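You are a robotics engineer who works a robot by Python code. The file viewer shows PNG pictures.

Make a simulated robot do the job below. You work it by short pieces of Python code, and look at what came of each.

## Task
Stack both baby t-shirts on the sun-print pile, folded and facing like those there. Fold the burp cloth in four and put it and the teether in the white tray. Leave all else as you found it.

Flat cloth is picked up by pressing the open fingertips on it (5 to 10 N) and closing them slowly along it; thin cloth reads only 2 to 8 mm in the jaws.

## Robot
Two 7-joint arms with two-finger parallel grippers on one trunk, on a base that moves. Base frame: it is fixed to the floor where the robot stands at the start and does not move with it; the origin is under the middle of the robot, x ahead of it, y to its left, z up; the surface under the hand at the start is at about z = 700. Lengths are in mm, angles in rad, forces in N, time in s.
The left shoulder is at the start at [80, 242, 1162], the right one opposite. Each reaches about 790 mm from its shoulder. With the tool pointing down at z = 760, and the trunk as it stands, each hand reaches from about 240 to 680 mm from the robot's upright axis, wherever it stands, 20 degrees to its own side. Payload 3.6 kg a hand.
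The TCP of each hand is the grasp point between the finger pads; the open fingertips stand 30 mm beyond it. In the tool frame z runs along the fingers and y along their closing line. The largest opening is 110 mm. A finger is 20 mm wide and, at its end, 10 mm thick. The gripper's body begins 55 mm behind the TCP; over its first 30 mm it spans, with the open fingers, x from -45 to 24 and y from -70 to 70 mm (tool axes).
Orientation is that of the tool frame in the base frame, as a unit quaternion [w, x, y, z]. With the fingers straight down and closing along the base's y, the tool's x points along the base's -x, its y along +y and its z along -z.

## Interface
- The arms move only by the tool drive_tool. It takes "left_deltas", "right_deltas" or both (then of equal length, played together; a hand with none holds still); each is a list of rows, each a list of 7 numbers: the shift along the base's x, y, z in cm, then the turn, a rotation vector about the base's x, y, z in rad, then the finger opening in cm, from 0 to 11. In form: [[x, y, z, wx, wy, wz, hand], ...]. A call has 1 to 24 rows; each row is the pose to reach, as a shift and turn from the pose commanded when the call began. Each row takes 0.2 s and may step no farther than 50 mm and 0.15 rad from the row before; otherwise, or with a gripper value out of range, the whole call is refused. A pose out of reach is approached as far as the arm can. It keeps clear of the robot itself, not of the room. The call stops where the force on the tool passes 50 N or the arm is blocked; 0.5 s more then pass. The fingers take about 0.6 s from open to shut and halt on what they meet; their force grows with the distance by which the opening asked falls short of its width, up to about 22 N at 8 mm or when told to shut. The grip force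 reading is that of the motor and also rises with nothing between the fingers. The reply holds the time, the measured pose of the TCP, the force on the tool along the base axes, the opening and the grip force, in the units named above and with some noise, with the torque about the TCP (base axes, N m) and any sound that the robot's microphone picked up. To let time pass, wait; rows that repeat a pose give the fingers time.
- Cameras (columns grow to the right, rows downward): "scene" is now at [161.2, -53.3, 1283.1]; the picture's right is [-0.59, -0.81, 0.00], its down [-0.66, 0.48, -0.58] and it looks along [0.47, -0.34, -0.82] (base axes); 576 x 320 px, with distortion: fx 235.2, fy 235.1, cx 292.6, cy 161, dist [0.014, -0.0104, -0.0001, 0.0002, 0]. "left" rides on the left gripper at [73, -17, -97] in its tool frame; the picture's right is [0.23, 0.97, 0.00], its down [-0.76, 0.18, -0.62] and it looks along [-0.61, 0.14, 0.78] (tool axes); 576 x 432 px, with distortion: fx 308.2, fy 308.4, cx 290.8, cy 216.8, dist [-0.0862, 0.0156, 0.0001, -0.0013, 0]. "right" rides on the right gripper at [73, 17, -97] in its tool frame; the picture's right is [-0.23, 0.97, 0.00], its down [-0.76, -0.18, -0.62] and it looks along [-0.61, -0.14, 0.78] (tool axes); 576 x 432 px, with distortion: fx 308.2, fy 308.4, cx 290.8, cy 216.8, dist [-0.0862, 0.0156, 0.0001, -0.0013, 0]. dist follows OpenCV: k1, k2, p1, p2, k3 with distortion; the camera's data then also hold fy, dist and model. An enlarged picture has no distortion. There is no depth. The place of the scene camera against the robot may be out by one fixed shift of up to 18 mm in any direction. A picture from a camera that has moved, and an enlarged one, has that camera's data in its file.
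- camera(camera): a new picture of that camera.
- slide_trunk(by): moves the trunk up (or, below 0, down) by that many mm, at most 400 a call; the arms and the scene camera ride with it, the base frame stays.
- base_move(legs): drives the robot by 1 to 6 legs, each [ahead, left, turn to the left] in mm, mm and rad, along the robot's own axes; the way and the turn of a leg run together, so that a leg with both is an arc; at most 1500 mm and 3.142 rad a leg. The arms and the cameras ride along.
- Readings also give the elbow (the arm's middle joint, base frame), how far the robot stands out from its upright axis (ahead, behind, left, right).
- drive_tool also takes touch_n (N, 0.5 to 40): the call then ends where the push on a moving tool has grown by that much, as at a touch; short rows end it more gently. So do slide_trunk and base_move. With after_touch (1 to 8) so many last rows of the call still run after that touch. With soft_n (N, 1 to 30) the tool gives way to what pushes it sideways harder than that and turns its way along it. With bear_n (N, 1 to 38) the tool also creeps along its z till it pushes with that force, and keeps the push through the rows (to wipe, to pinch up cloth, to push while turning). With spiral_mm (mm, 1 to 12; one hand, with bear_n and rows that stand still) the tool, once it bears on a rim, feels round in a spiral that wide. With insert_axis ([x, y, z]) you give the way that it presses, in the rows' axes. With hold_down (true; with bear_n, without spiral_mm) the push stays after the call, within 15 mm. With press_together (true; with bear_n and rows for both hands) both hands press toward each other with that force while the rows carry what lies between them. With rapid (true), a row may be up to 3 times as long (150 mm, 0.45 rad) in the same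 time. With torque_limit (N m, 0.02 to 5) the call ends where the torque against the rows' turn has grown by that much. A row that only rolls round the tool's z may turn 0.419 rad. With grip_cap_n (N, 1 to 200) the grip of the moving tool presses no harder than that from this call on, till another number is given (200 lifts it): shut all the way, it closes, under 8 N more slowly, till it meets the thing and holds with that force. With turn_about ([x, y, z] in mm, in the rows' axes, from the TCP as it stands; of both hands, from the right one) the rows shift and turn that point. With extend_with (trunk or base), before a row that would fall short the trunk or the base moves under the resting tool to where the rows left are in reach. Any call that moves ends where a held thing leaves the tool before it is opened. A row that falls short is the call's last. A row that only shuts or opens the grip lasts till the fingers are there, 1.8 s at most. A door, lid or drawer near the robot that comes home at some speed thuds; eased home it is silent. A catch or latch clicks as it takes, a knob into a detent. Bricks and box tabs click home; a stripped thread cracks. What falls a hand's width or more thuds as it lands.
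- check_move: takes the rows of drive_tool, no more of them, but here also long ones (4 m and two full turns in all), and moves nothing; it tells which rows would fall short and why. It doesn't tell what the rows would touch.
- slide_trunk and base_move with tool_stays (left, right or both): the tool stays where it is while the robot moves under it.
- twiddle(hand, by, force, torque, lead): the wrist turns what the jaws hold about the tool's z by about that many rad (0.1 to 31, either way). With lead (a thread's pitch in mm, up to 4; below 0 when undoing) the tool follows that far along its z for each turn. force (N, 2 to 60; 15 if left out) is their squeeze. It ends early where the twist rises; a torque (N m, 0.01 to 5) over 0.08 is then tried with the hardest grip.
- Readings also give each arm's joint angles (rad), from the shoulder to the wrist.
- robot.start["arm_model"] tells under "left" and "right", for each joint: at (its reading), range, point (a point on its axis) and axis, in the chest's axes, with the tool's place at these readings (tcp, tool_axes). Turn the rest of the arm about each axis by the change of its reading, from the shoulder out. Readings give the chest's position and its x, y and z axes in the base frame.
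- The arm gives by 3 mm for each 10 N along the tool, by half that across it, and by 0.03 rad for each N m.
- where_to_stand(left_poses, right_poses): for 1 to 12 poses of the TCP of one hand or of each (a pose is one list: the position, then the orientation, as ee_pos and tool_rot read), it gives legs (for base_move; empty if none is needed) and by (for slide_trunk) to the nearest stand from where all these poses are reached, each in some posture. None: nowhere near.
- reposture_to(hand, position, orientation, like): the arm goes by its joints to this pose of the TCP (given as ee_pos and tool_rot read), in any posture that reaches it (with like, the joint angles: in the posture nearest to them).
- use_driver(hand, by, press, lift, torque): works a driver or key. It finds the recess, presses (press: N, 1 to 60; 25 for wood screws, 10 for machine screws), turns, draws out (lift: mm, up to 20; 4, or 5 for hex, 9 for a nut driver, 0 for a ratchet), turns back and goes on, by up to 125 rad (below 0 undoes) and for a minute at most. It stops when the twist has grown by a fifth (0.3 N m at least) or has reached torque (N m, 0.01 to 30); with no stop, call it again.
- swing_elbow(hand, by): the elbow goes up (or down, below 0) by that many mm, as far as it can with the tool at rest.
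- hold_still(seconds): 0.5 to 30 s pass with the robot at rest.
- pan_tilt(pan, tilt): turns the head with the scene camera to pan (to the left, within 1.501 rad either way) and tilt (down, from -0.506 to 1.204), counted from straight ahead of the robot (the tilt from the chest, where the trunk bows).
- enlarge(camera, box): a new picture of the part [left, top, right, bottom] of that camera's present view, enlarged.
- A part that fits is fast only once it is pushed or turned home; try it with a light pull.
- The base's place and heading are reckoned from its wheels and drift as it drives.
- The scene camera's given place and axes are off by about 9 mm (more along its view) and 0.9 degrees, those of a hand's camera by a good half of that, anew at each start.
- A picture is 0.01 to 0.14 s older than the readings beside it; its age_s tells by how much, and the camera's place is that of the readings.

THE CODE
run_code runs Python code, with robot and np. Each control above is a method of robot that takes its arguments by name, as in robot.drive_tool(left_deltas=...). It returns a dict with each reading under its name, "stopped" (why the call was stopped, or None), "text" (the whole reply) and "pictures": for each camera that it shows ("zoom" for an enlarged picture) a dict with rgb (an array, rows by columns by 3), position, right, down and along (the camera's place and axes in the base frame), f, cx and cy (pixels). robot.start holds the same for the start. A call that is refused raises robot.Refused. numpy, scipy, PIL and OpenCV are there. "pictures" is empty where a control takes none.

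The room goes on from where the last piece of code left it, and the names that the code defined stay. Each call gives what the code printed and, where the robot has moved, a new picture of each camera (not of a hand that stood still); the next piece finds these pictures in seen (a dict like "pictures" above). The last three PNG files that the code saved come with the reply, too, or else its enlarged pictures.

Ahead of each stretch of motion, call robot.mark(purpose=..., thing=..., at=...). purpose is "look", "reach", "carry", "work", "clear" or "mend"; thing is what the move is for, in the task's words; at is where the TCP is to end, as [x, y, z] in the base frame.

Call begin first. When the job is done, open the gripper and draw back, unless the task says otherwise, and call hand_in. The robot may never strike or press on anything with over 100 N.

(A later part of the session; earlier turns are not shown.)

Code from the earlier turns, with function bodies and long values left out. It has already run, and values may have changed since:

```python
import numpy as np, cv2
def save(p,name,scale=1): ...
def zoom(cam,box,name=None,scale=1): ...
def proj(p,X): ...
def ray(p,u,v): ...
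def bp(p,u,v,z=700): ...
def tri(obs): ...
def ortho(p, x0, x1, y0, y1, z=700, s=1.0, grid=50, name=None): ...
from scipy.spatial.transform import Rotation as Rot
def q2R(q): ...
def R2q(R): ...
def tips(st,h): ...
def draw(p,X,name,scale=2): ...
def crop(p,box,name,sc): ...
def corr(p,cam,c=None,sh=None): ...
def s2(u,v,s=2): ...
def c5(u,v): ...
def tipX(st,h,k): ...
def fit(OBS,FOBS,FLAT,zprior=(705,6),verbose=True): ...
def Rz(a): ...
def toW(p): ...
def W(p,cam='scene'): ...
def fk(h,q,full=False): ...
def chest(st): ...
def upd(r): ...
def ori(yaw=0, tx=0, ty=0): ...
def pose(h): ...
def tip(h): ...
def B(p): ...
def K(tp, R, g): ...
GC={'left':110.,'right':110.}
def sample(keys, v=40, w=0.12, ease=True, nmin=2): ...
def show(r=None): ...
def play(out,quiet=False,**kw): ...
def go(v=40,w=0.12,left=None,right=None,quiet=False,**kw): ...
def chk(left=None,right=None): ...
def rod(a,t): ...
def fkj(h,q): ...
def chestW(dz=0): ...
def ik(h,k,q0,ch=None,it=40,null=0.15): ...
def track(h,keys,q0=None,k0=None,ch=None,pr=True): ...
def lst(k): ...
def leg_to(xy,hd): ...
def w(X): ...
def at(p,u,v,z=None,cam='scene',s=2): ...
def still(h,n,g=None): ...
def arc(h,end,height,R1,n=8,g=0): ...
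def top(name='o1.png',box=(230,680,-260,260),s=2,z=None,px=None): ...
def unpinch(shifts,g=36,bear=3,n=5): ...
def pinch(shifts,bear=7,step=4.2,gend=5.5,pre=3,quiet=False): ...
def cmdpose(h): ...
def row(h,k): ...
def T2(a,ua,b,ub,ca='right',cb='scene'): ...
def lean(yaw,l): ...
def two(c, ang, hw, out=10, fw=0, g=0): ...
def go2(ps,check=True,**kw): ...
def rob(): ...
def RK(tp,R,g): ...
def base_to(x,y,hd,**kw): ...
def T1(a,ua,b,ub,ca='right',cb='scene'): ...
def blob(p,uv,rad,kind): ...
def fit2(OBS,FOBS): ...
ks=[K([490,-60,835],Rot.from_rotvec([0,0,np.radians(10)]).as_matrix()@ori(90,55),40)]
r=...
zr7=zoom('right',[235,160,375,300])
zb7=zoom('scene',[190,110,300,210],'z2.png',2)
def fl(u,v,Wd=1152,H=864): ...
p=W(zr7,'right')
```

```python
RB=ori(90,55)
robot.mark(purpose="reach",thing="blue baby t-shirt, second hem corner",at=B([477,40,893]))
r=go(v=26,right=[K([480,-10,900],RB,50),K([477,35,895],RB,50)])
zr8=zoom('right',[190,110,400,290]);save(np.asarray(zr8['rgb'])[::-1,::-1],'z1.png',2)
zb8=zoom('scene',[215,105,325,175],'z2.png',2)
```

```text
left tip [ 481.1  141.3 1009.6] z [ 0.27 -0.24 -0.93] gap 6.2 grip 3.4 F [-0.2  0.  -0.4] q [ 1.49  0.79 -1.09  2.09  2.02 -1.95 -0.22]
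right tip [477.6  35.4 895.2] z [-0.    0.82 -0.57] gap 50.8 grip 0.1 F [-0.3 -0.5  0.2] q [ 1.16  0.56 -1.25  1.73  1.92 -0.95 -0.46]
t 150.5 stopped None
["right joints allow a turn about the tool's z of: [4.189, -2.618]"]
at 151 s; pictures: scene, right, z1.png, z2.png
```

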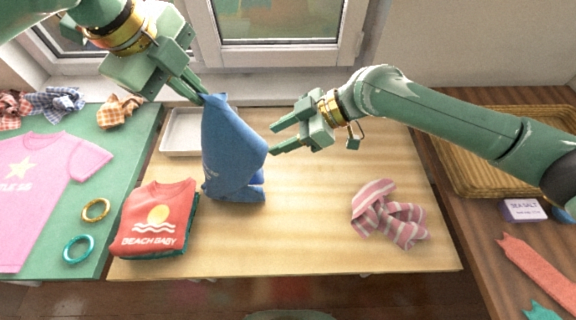

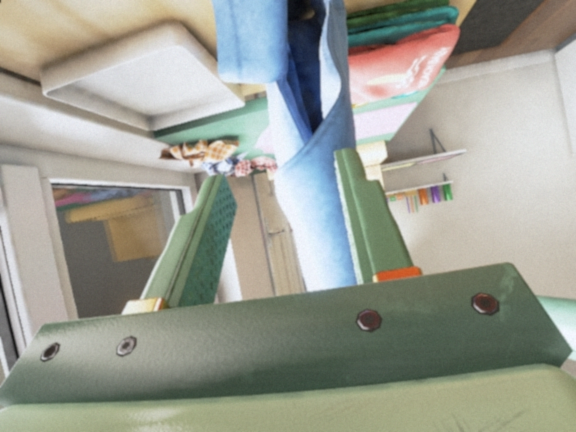

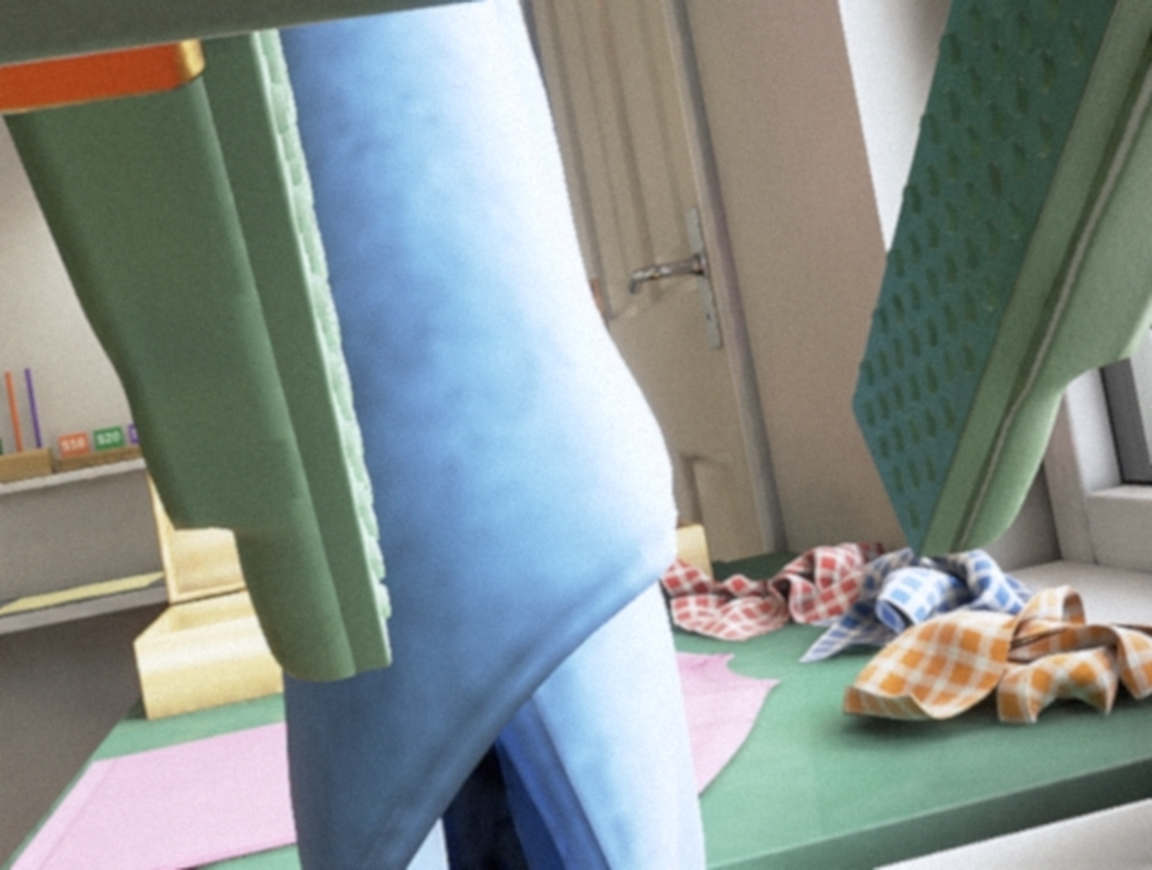

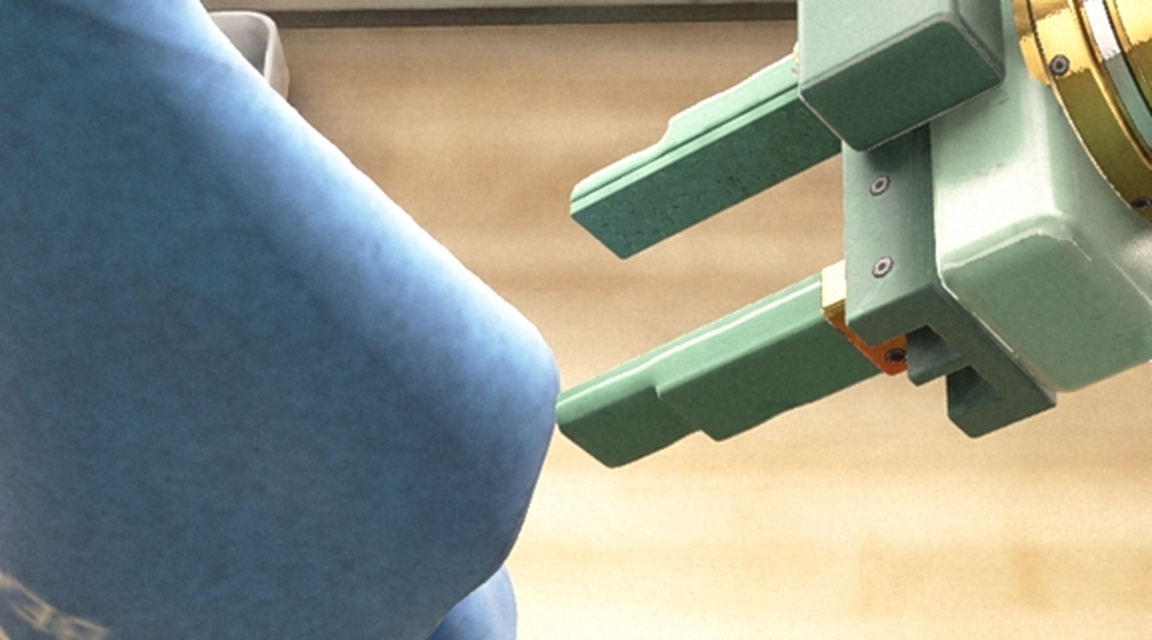

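```python
Xc,e=T2(zr8,fl(672,545),zb8,(556,365));print(Xc,e,T2(zr8,fl(672,545),zr7,fl(632,320),'right','right'))
zt_=RB[:,2];up=-RB[:,0]
tgt=np.array([475,Xc[1],Xc[2]])+up*7+zt_*25;print(tgt)
robot.mark(purpose="work",thing="blue baby t-shirt, take the second hem corner",at=B(tgt-30*zt_))
r=go(v=14,right=[K(tgt,RB,48)],quiet=True)
zr8=zoom('right',[190,110,400,290]);save(np.asarray(zr8['rgb'])[::-1,::-1],'z1.png',2)
zb8=zoom('scene',[215,105,325,175],'z2.png',2)
```

```text
[478.4  40.4 888.6] [4.0, 4.0] (array([488.1,  76.4, 887.4]), [0.1, 0.1])
[475.     64.894 879.995]
at 152 s; pictures: scene, right, z1.png, z2.png
```

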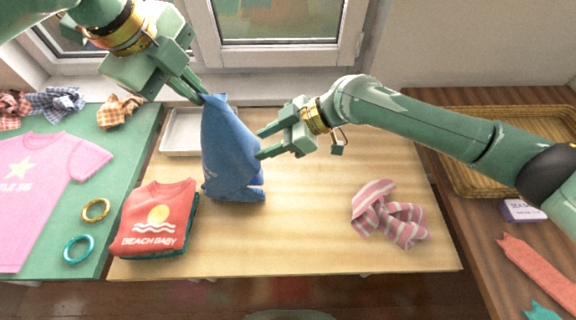

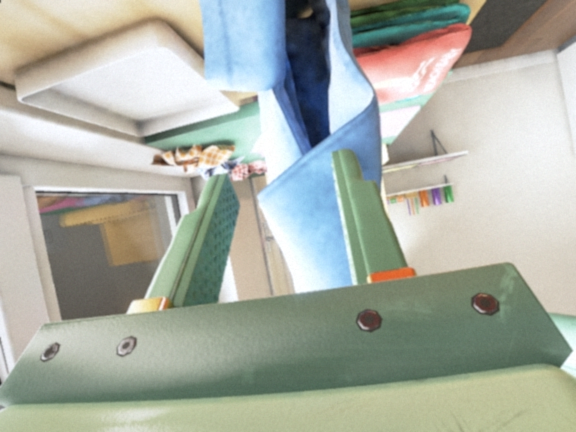

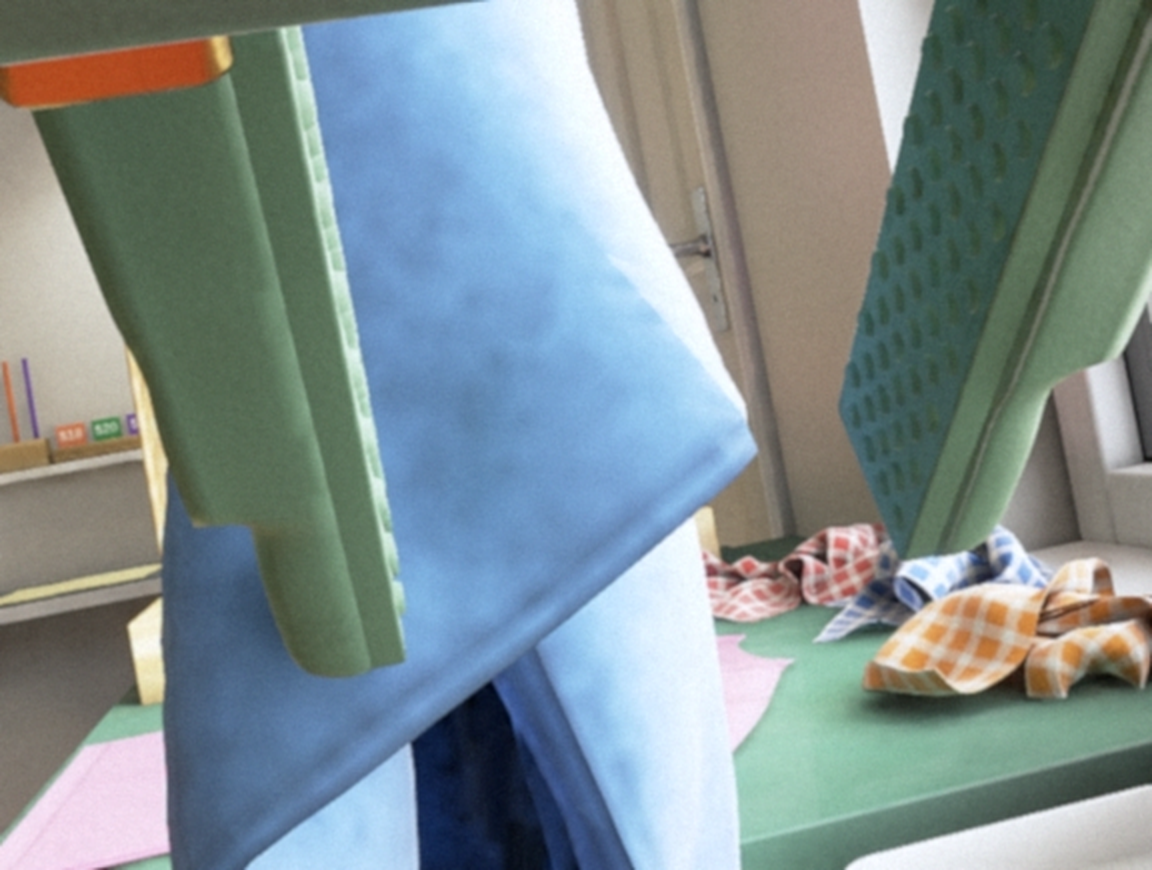

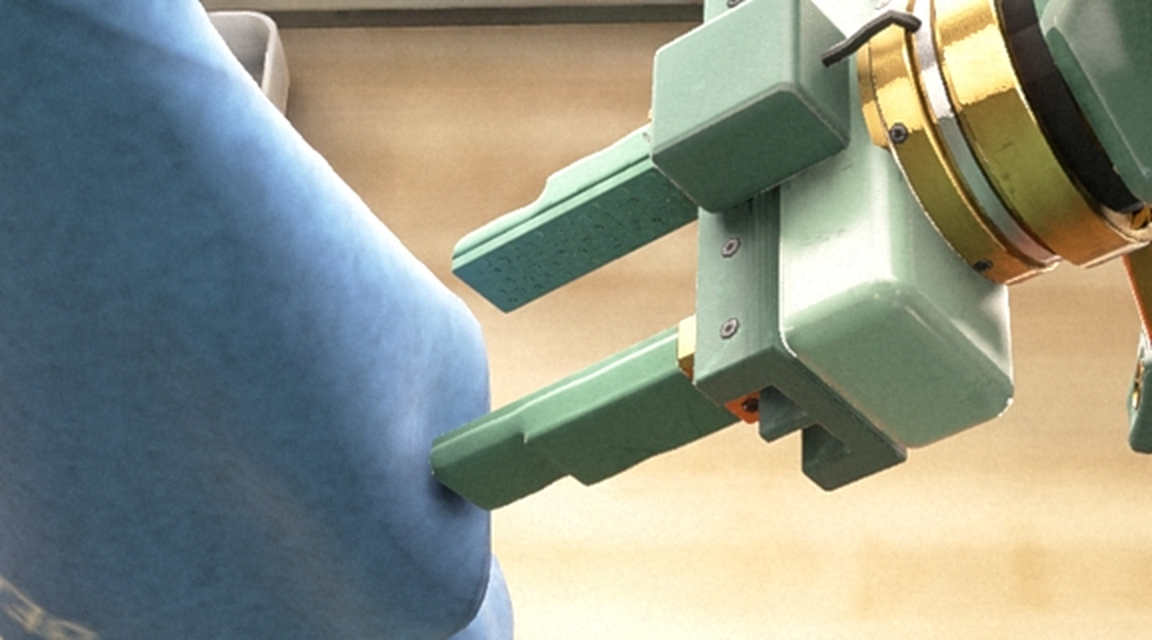

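```python
r=go(v=8,right=[K(tgt+[-4,0,0]-5*zt_,RB,66),K(tgt+[-7,0,0],RB,80)],quiet=True)
zr8=zoom('right',[190,110,400,290]);save(np.asarray(zr8['rgb'])[::-1,::-1],'z1.png',2)
zb8=zoom('scene',[215,105,325,175],'z2.png',2)
```

```text
at 154 s; pictures: scene, right, z1.png, z2.png
```

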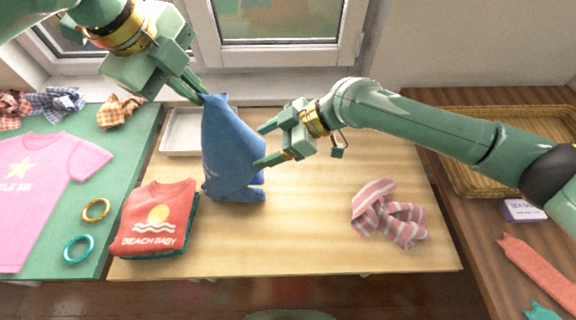

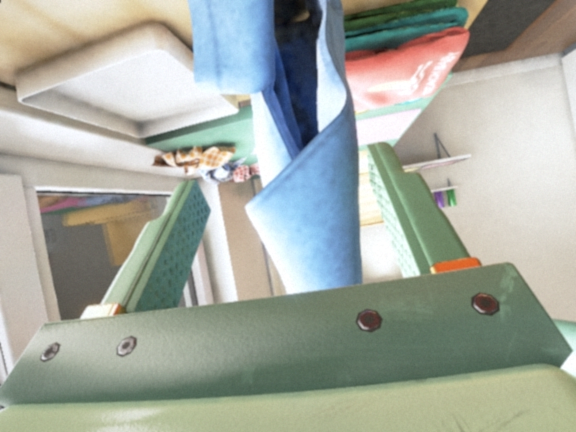

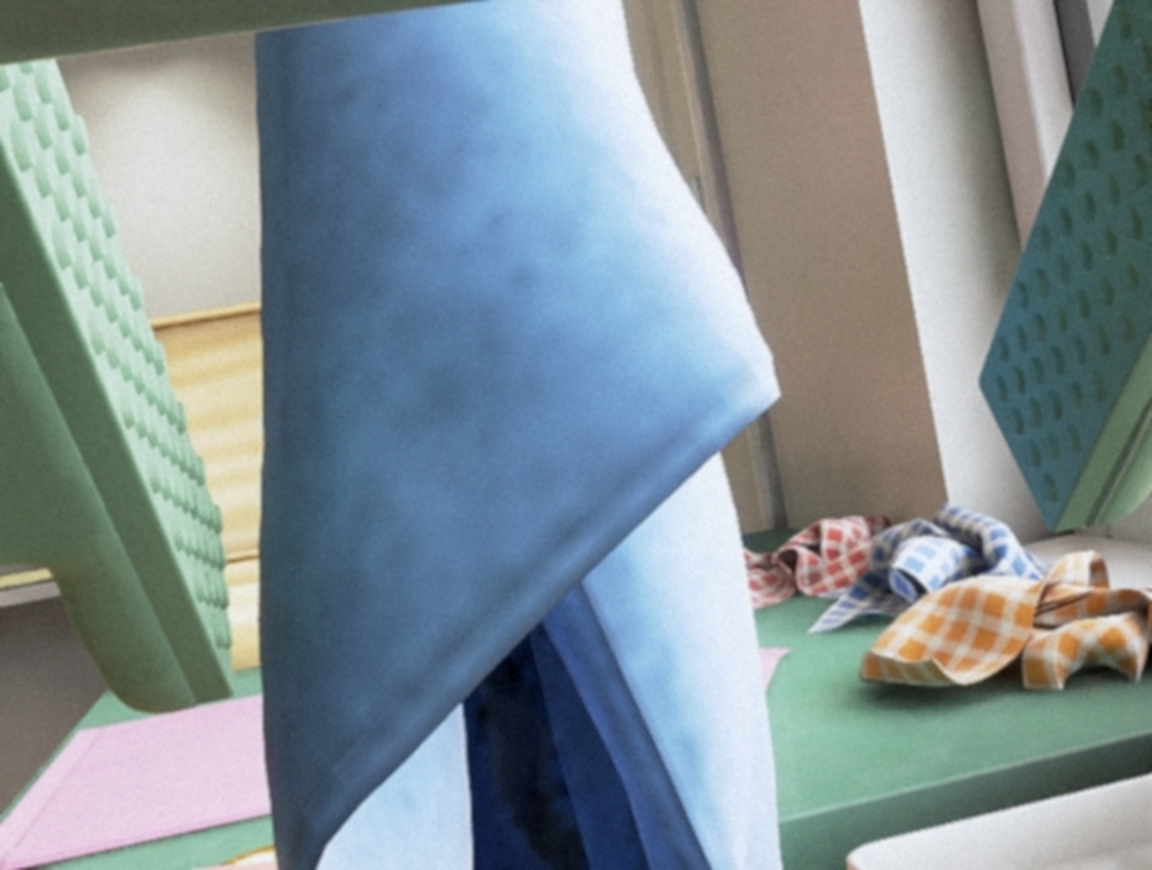

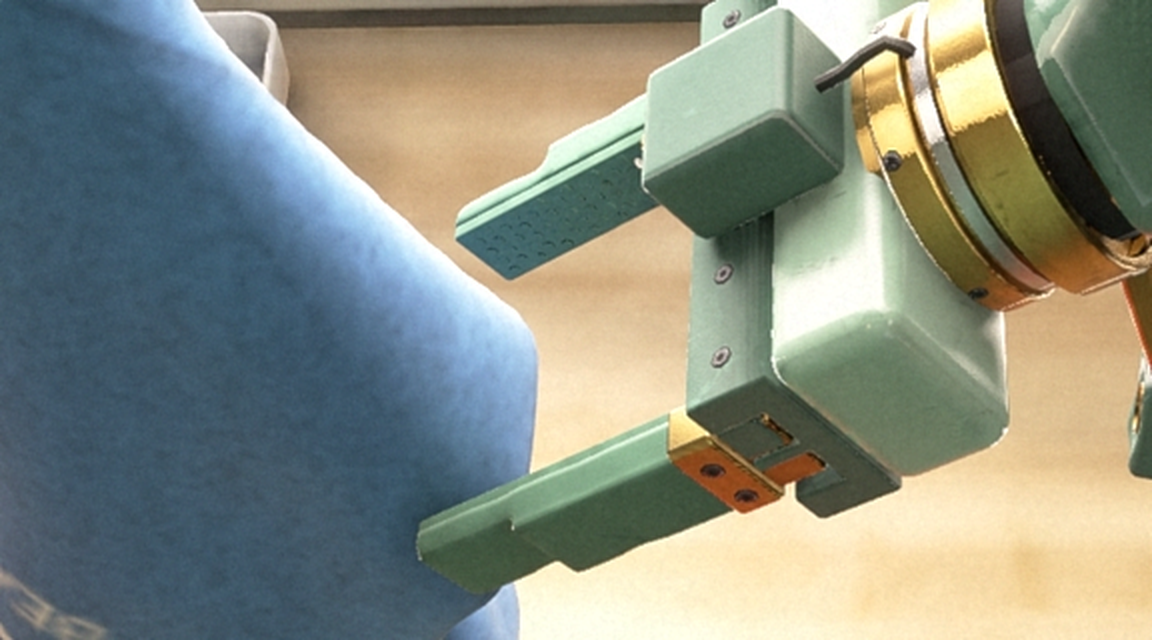

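```python
t0=tip('right')
rows=[row('right',K(t0+[16*(80-max(g,4))/76,0,0]+up*2,RB,g)) for g in(64,48,32,16,0,0)]
r=upd(robot.drive_tool(right_deltas=rows));GC['right']=0;show(r)
zr8=zoom('right',[190,110,400,290]);save(np.asarray(zr8['rgb'])[::-1,::-1],'z1.png',2)
zb8=zoom('scene',[195,85,325,175],'z2.png',2)
```

```text
left tip [ 481.   141.4 1009.5] z [ 0.27 -0.24 -0.93] gap 6.2 grip 3.4 F [-0.2 -0.1 -0.5] q [ 1.49  0.79 -1.09  2.09  2.02 -1.95 -0.22]
right tip [483.8  66.  881.4] z [ 0.    0.82 -0.57] gap 3.8 grip 22.0 F [-0.5 -0.5  0.1] q [ 1.15  0.47 -1.27  1.64  1.86 -0.93 -0.45]
t 156.2 stopped None
["right joints allow a turn about the tool's z of: [4.189, -2.618]"]
at 157 s; pictures: scene, right, z1.png, z2.png
```

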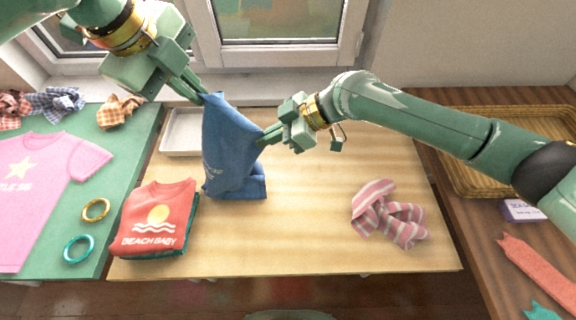

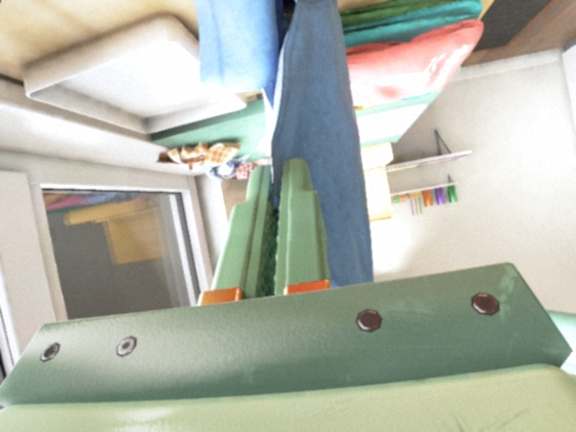

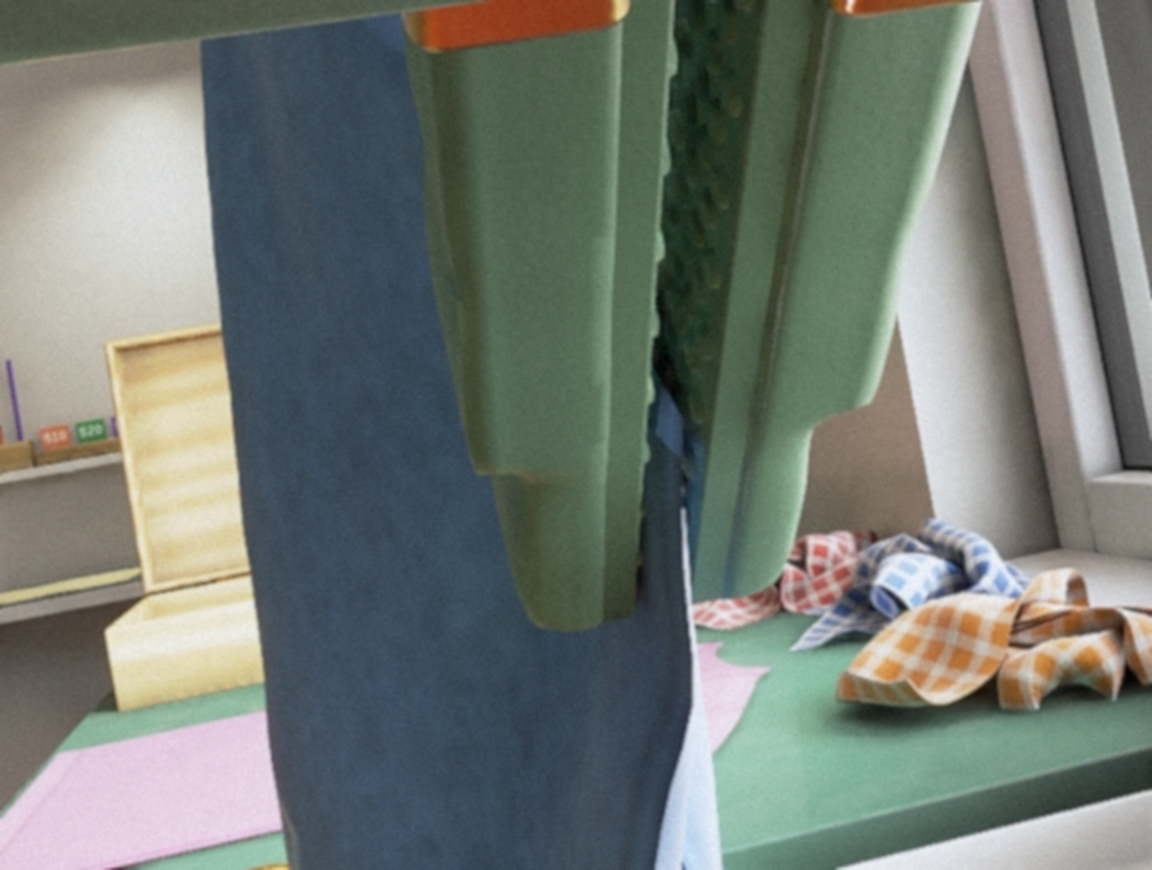

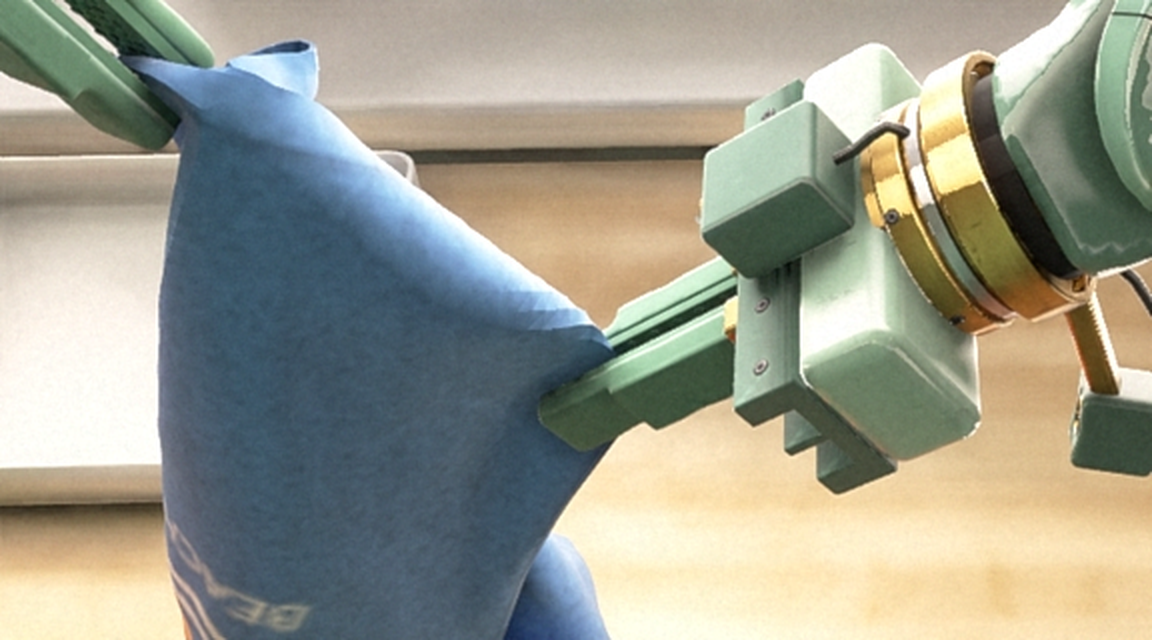

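```python
robot.mark(purpose="work",thing="blue baby t-shirt, spread it in the air",at=B([470,-70,1075]))
Lk=[K([478,125,1030],ori(-105,-20,-8),0),K([475,100,1060],ori(-90,-28,0),0)]
Rk=[K([480,-10,965],ori(90,45),0),K([475,-68,1060],ori(90,28),0)]
r=chk(Lk,Rk)
if 'every row' in r['text']: r=go(v=22,left=Lk,right=Rk)
zb9=zoom('scene',[170,30,400,230],'z1.png',2)
```

```text
every row is in reach
left tip [ 474.8  100.5 1060.6] z [-0.   -0.47 -0.88] gap 6.0 grip 3.2 F [-0.1 -1.  -0.1] q [ 1.62  0.73 -1.11  1.84  2.38 -1.83  0.14]
right tip [ 475.2  -68.1 1060.1] z [ 0.    0.47 -0.88] gap 3.8 grip 21.9 F [-0.3  1.3  0. ] q [ 1.81  0.68 -1.37  1.83  2.36 -1.61  0.07]
t 160.1 stopped None
["left joints allow a turn about the tool's z of: [3.84, -3.665]", "right joints allow a turn about the tool's z of: [3.491, -3.84]"]
at 160 s; pictures: scene, right, left, z1.png
```

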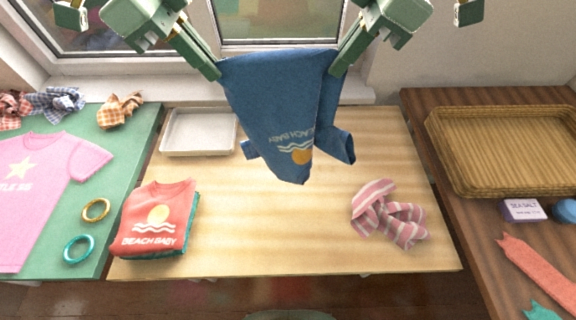

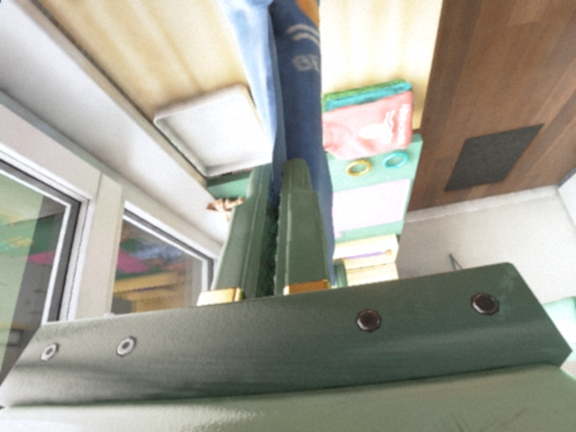

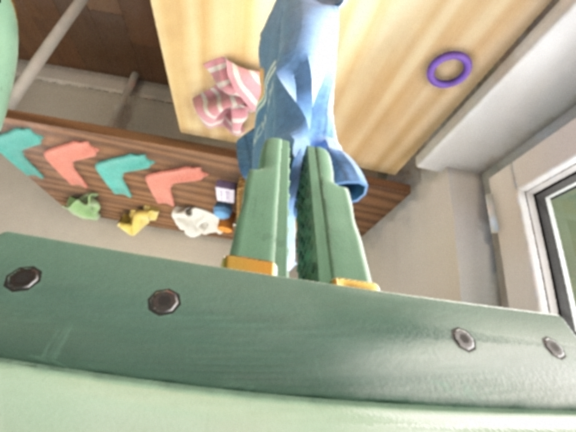

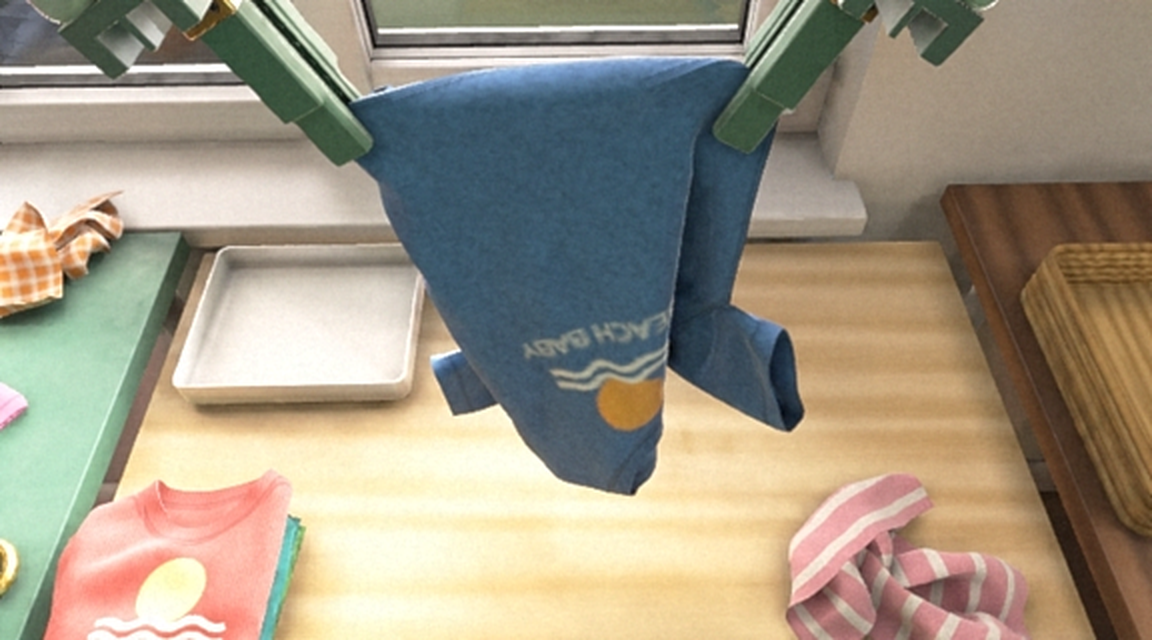

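```python
hw=84;yc=-5
robot.mark(purpose="carry",thing="blue baby t-shirt, lay it face down",at=B([300,0,750]))
r=go2([two([600,yc,1050],0,hw,26,0),two([590,yc,1000],0,hw,24,-10),two([490,yc,890],0,hw,22,-20),two([390,yc,790],0,hw,20,-22),two([315,yc,724],0,hw,20,-20)],v=34)
zz=top(box=(230,720,-280,260))
```

```text
left tip [314.6  79.2 723.8] z [ 0.34 -0.33 -0.88] gap 6.0 grip 3.0 F [ 0.  -0.4 -0.1] q [ 0.64  0.77 -1.44  2.27  0.62 -1.4   0.35]
right tip [314.9 -88.9 723.7] z [ 0.33  0.34 -0.88] gap 3.8 grip 21.5 F [ 0.  -0.3  0.3] q [ 0.92  0.79 -1.75  2.28  0.59 -1.31  0.55]
t 164.9 stopped None
["left joints allow a turn about the tool's z of: [4.363, -3.84]", "right joints allow a turn about the tool's z of: [3.84, -4.363]"]
at 165 s; pictures: scene, right, left, o1.png
```

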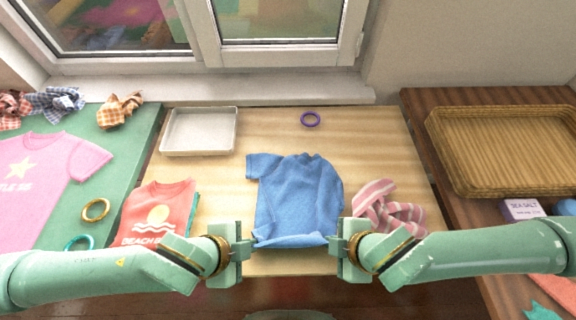

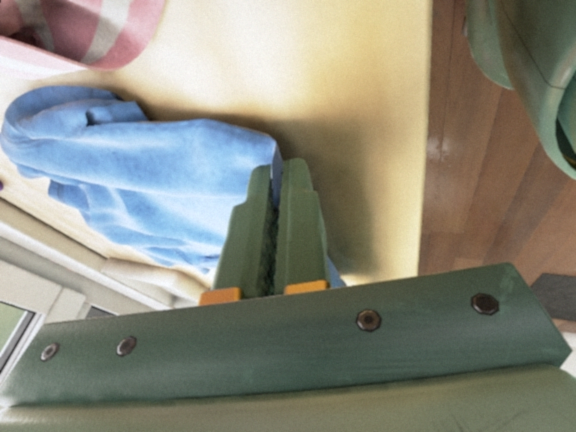

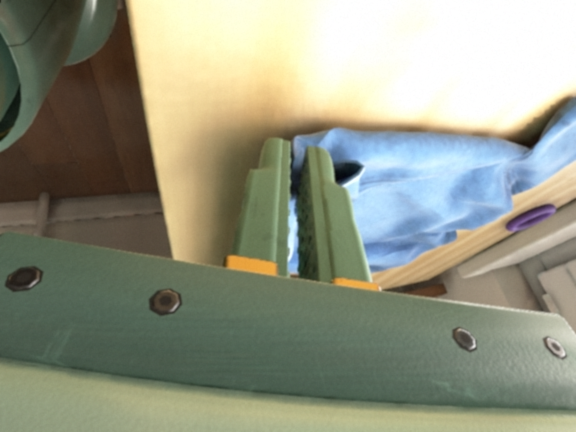

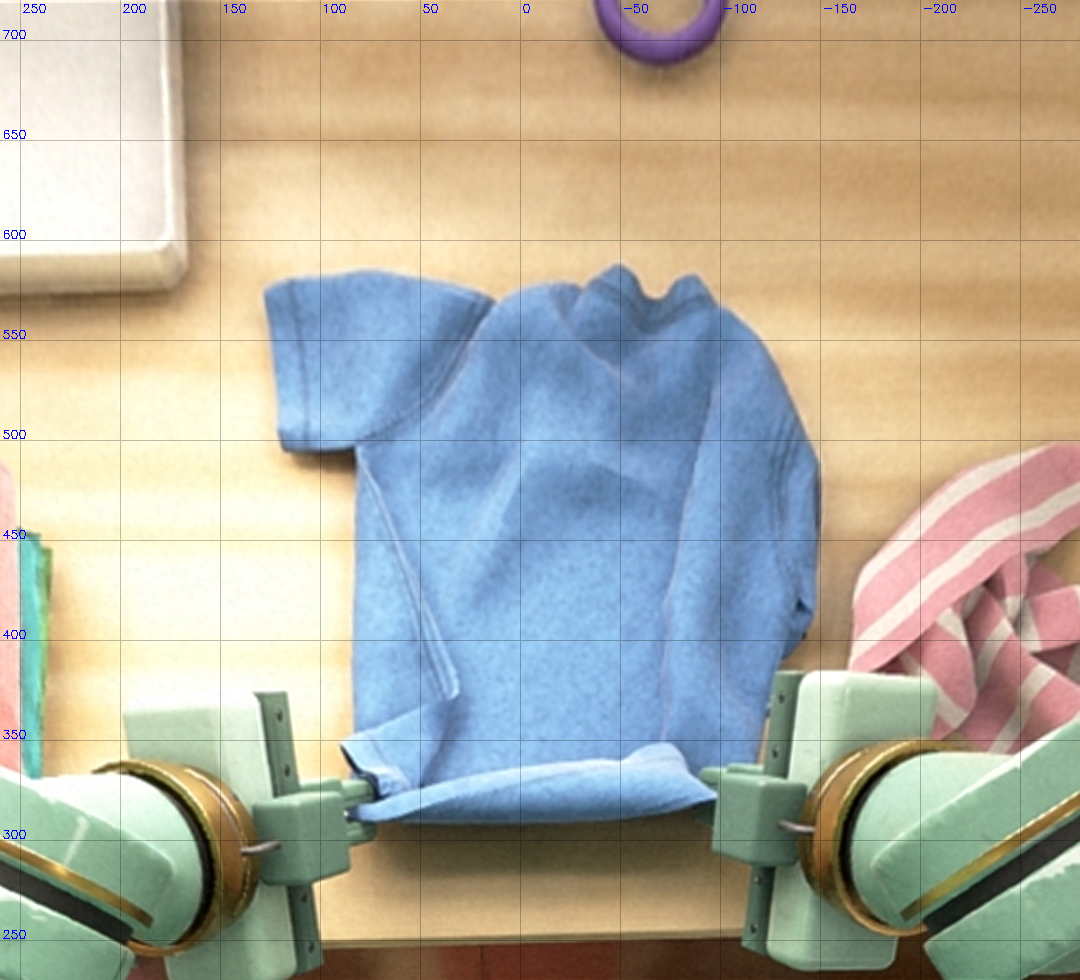

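```python
za=zoom('scene',[240,195,350,256],'z1.png',2);zb=zoom('scene',[240,145,350,206],'z2.png',2);zc=zoom('right',[0,60,300,285],'z3.png',2)
```

```text
at 165 s; pictures: z1.png, z2.png, z3.png
```

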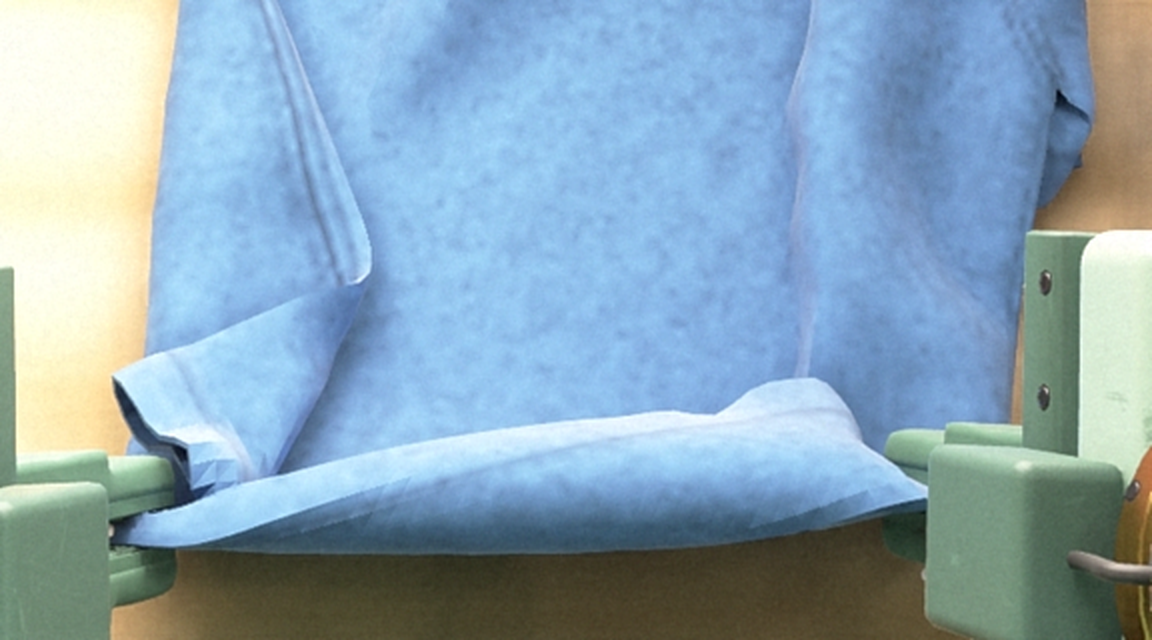

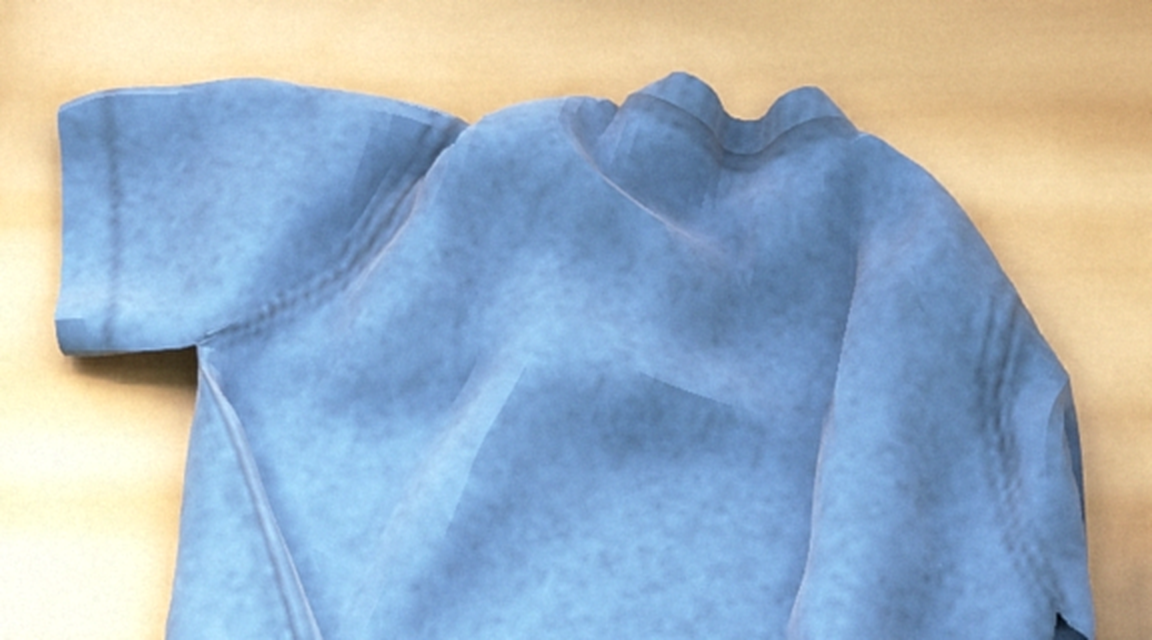

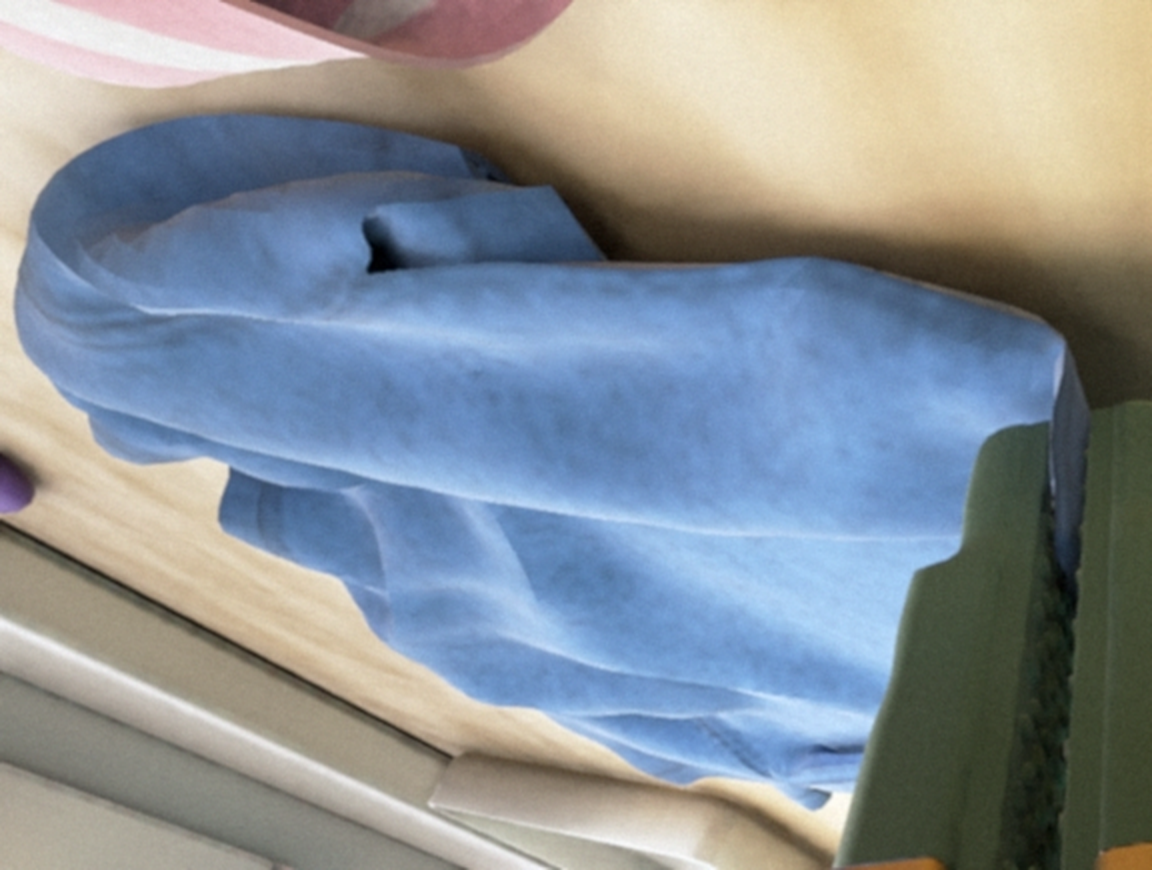

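```python
robot.mark(purpose="mend",thing="blue baby t-shirt, let the hem unroll",at=B([290,125,790]))
r=go2([two([306,yc,724],0,hw+2,20,-18,26),two([285,yc,724],0,hw+8,18,-10,28),two([290,yc,765],0,hw+40,12,-5,34)],v=14,w=0.1)
zz=top(box=(230,720,-280,260));za=zoom('scene',[240,205,350,266],'z1.png',2)
```

```text
left tip [290.1 118.1 764.9] z [ 0.09 -0.22 -0.97] gap 33.0 grip 0.0 F [ 0.  -0.1  0. ] q [ 0.83  0.83 -1.41  2.39  1.23 -1.69  0.42]
right tip [ 290.3 -128.9  765.4] z [ 0.09  0.21 -0.97] gap 32.8 grip 0.0 F [-0.2  0.3  0.1] q [ 1.13  0.86 -1.74  2.4   1.17 -1.5   0.5 ]
t 167.6 stopped None
["left joints allow a turn about the tool's z of: [4.014, -3.142]", "right joints allow a turn about the tool's z of: [2.618, -4.014]"]
at 168 s; pictures: scene, right, left, o1.png, z1.png
```

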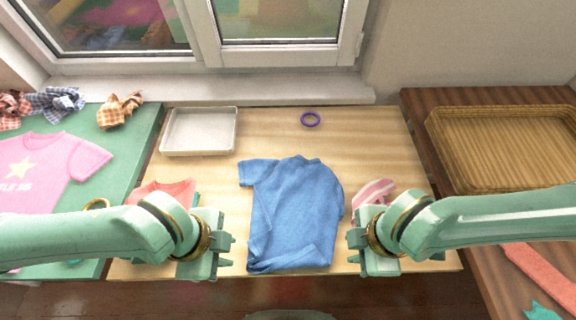

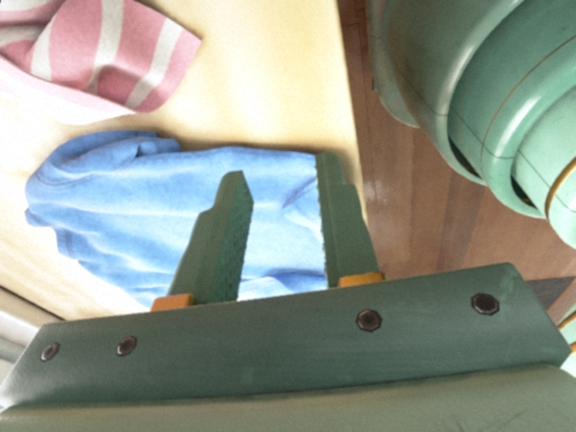

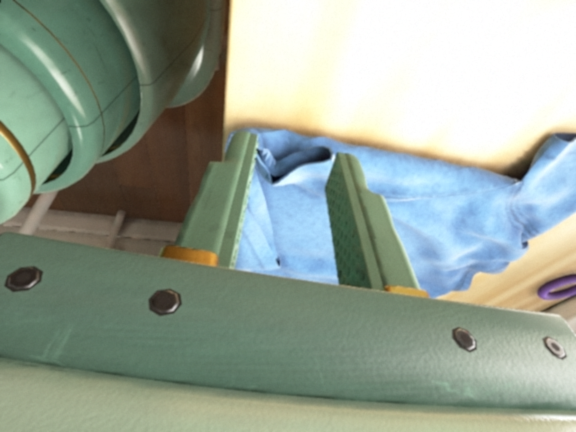

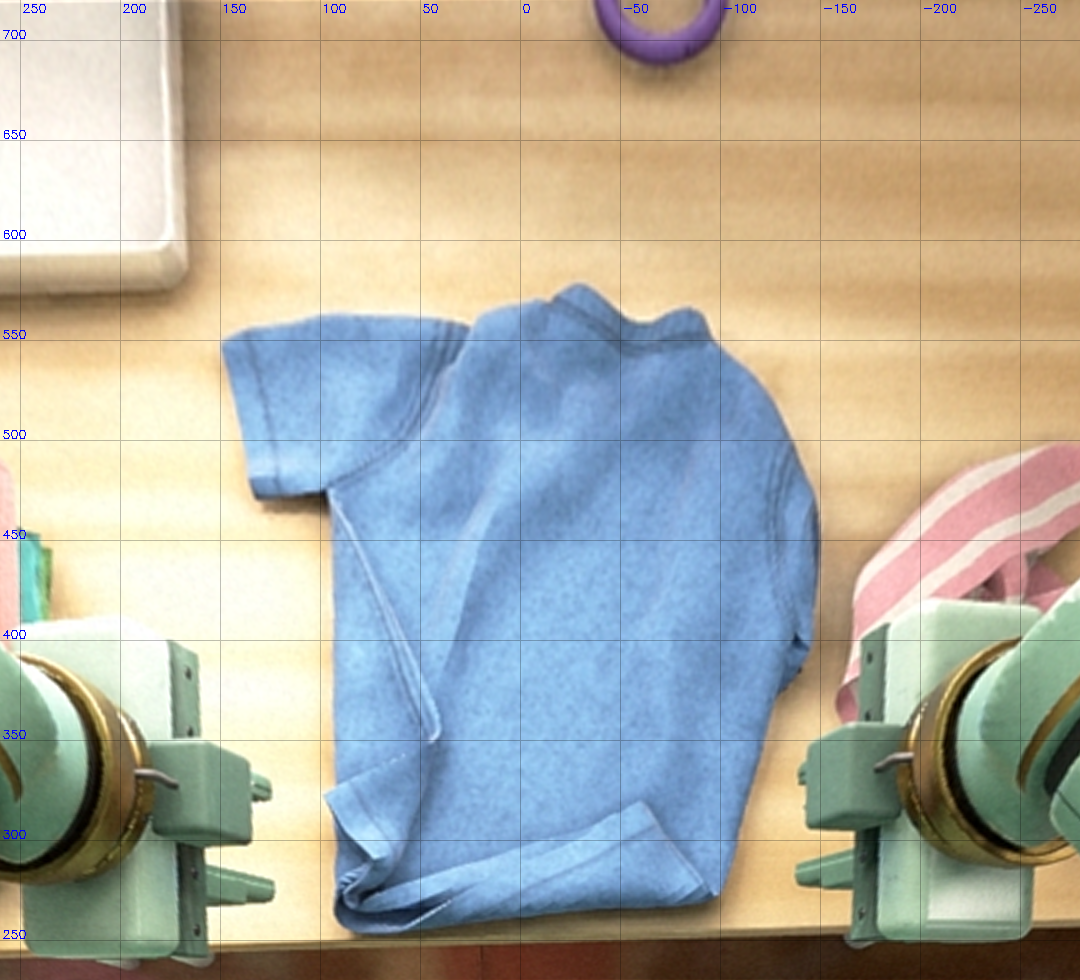

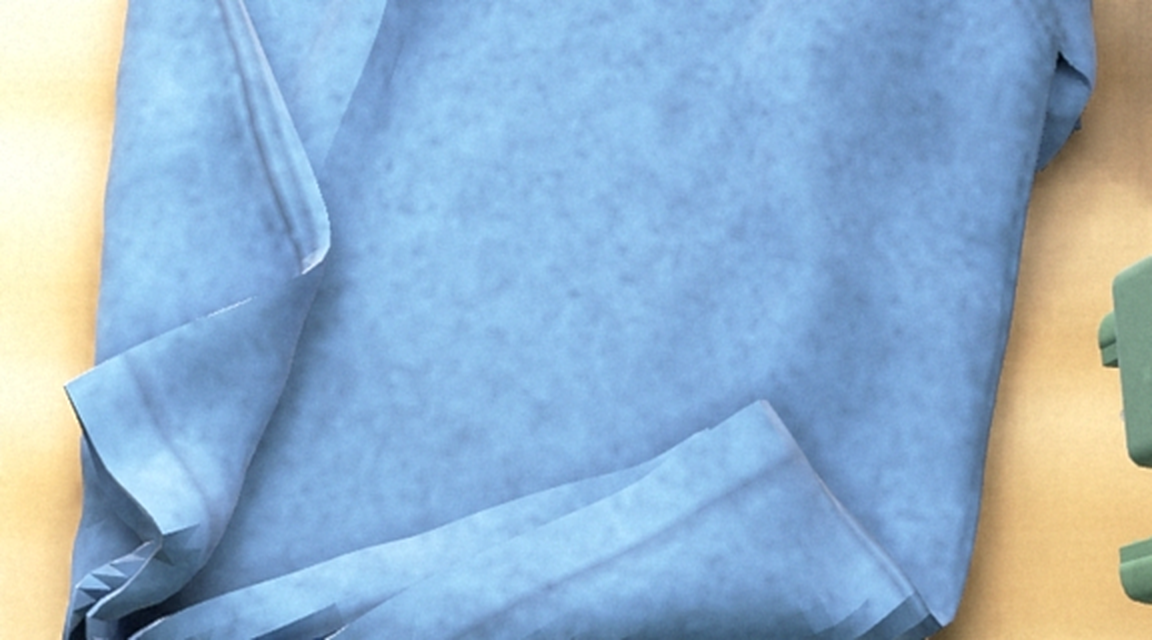

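```python
robot.mark(purpose="reach",thing="blue baby t-shirt, hem corners",at=B([318,80,750]))
Lk=[K([316,84,758],ori(-150,-8),34)];Rk=[K([304,-58,755],ori(118,10),34)]
r=chk(Lk,Rk)
if 'every row' in r['text']: r=go(v=25,w=0.13,left=Lk,right=Rk)
zl=zoom('left',[160,60,440,270],'z1.png',2);zr=zoom('right',[150,60,430,270],'z2.png',2)
```

```text
every row is in reach
left tip [316.6  84.2 757.2] z [-0.   -0.13 -0.99] gap 33.0 grip 0.1 F [-0.3  0.1  0.1] q [ 1.03  0.63 -1.52  2.19  1.44 -1.76 -0.55]
right tip [303.9 -57.8 754.9] z [ 0.01  0.18 -0.98] gap 32.8 grip 0.0 F [-0.1 -0.3  0.2] q [ 1.22  0.55 -1.76  2.19  1.36 -1.54  0.12]
t 170.2 stopped None
["left joints allow a turn about the tool's z of: [2.443, -3.491]", "right joints allow a turn about the tool's z of: [2.967, -3.491]"]
at 170 s; pictures: scene, right, left, z1.png, z2.png
```

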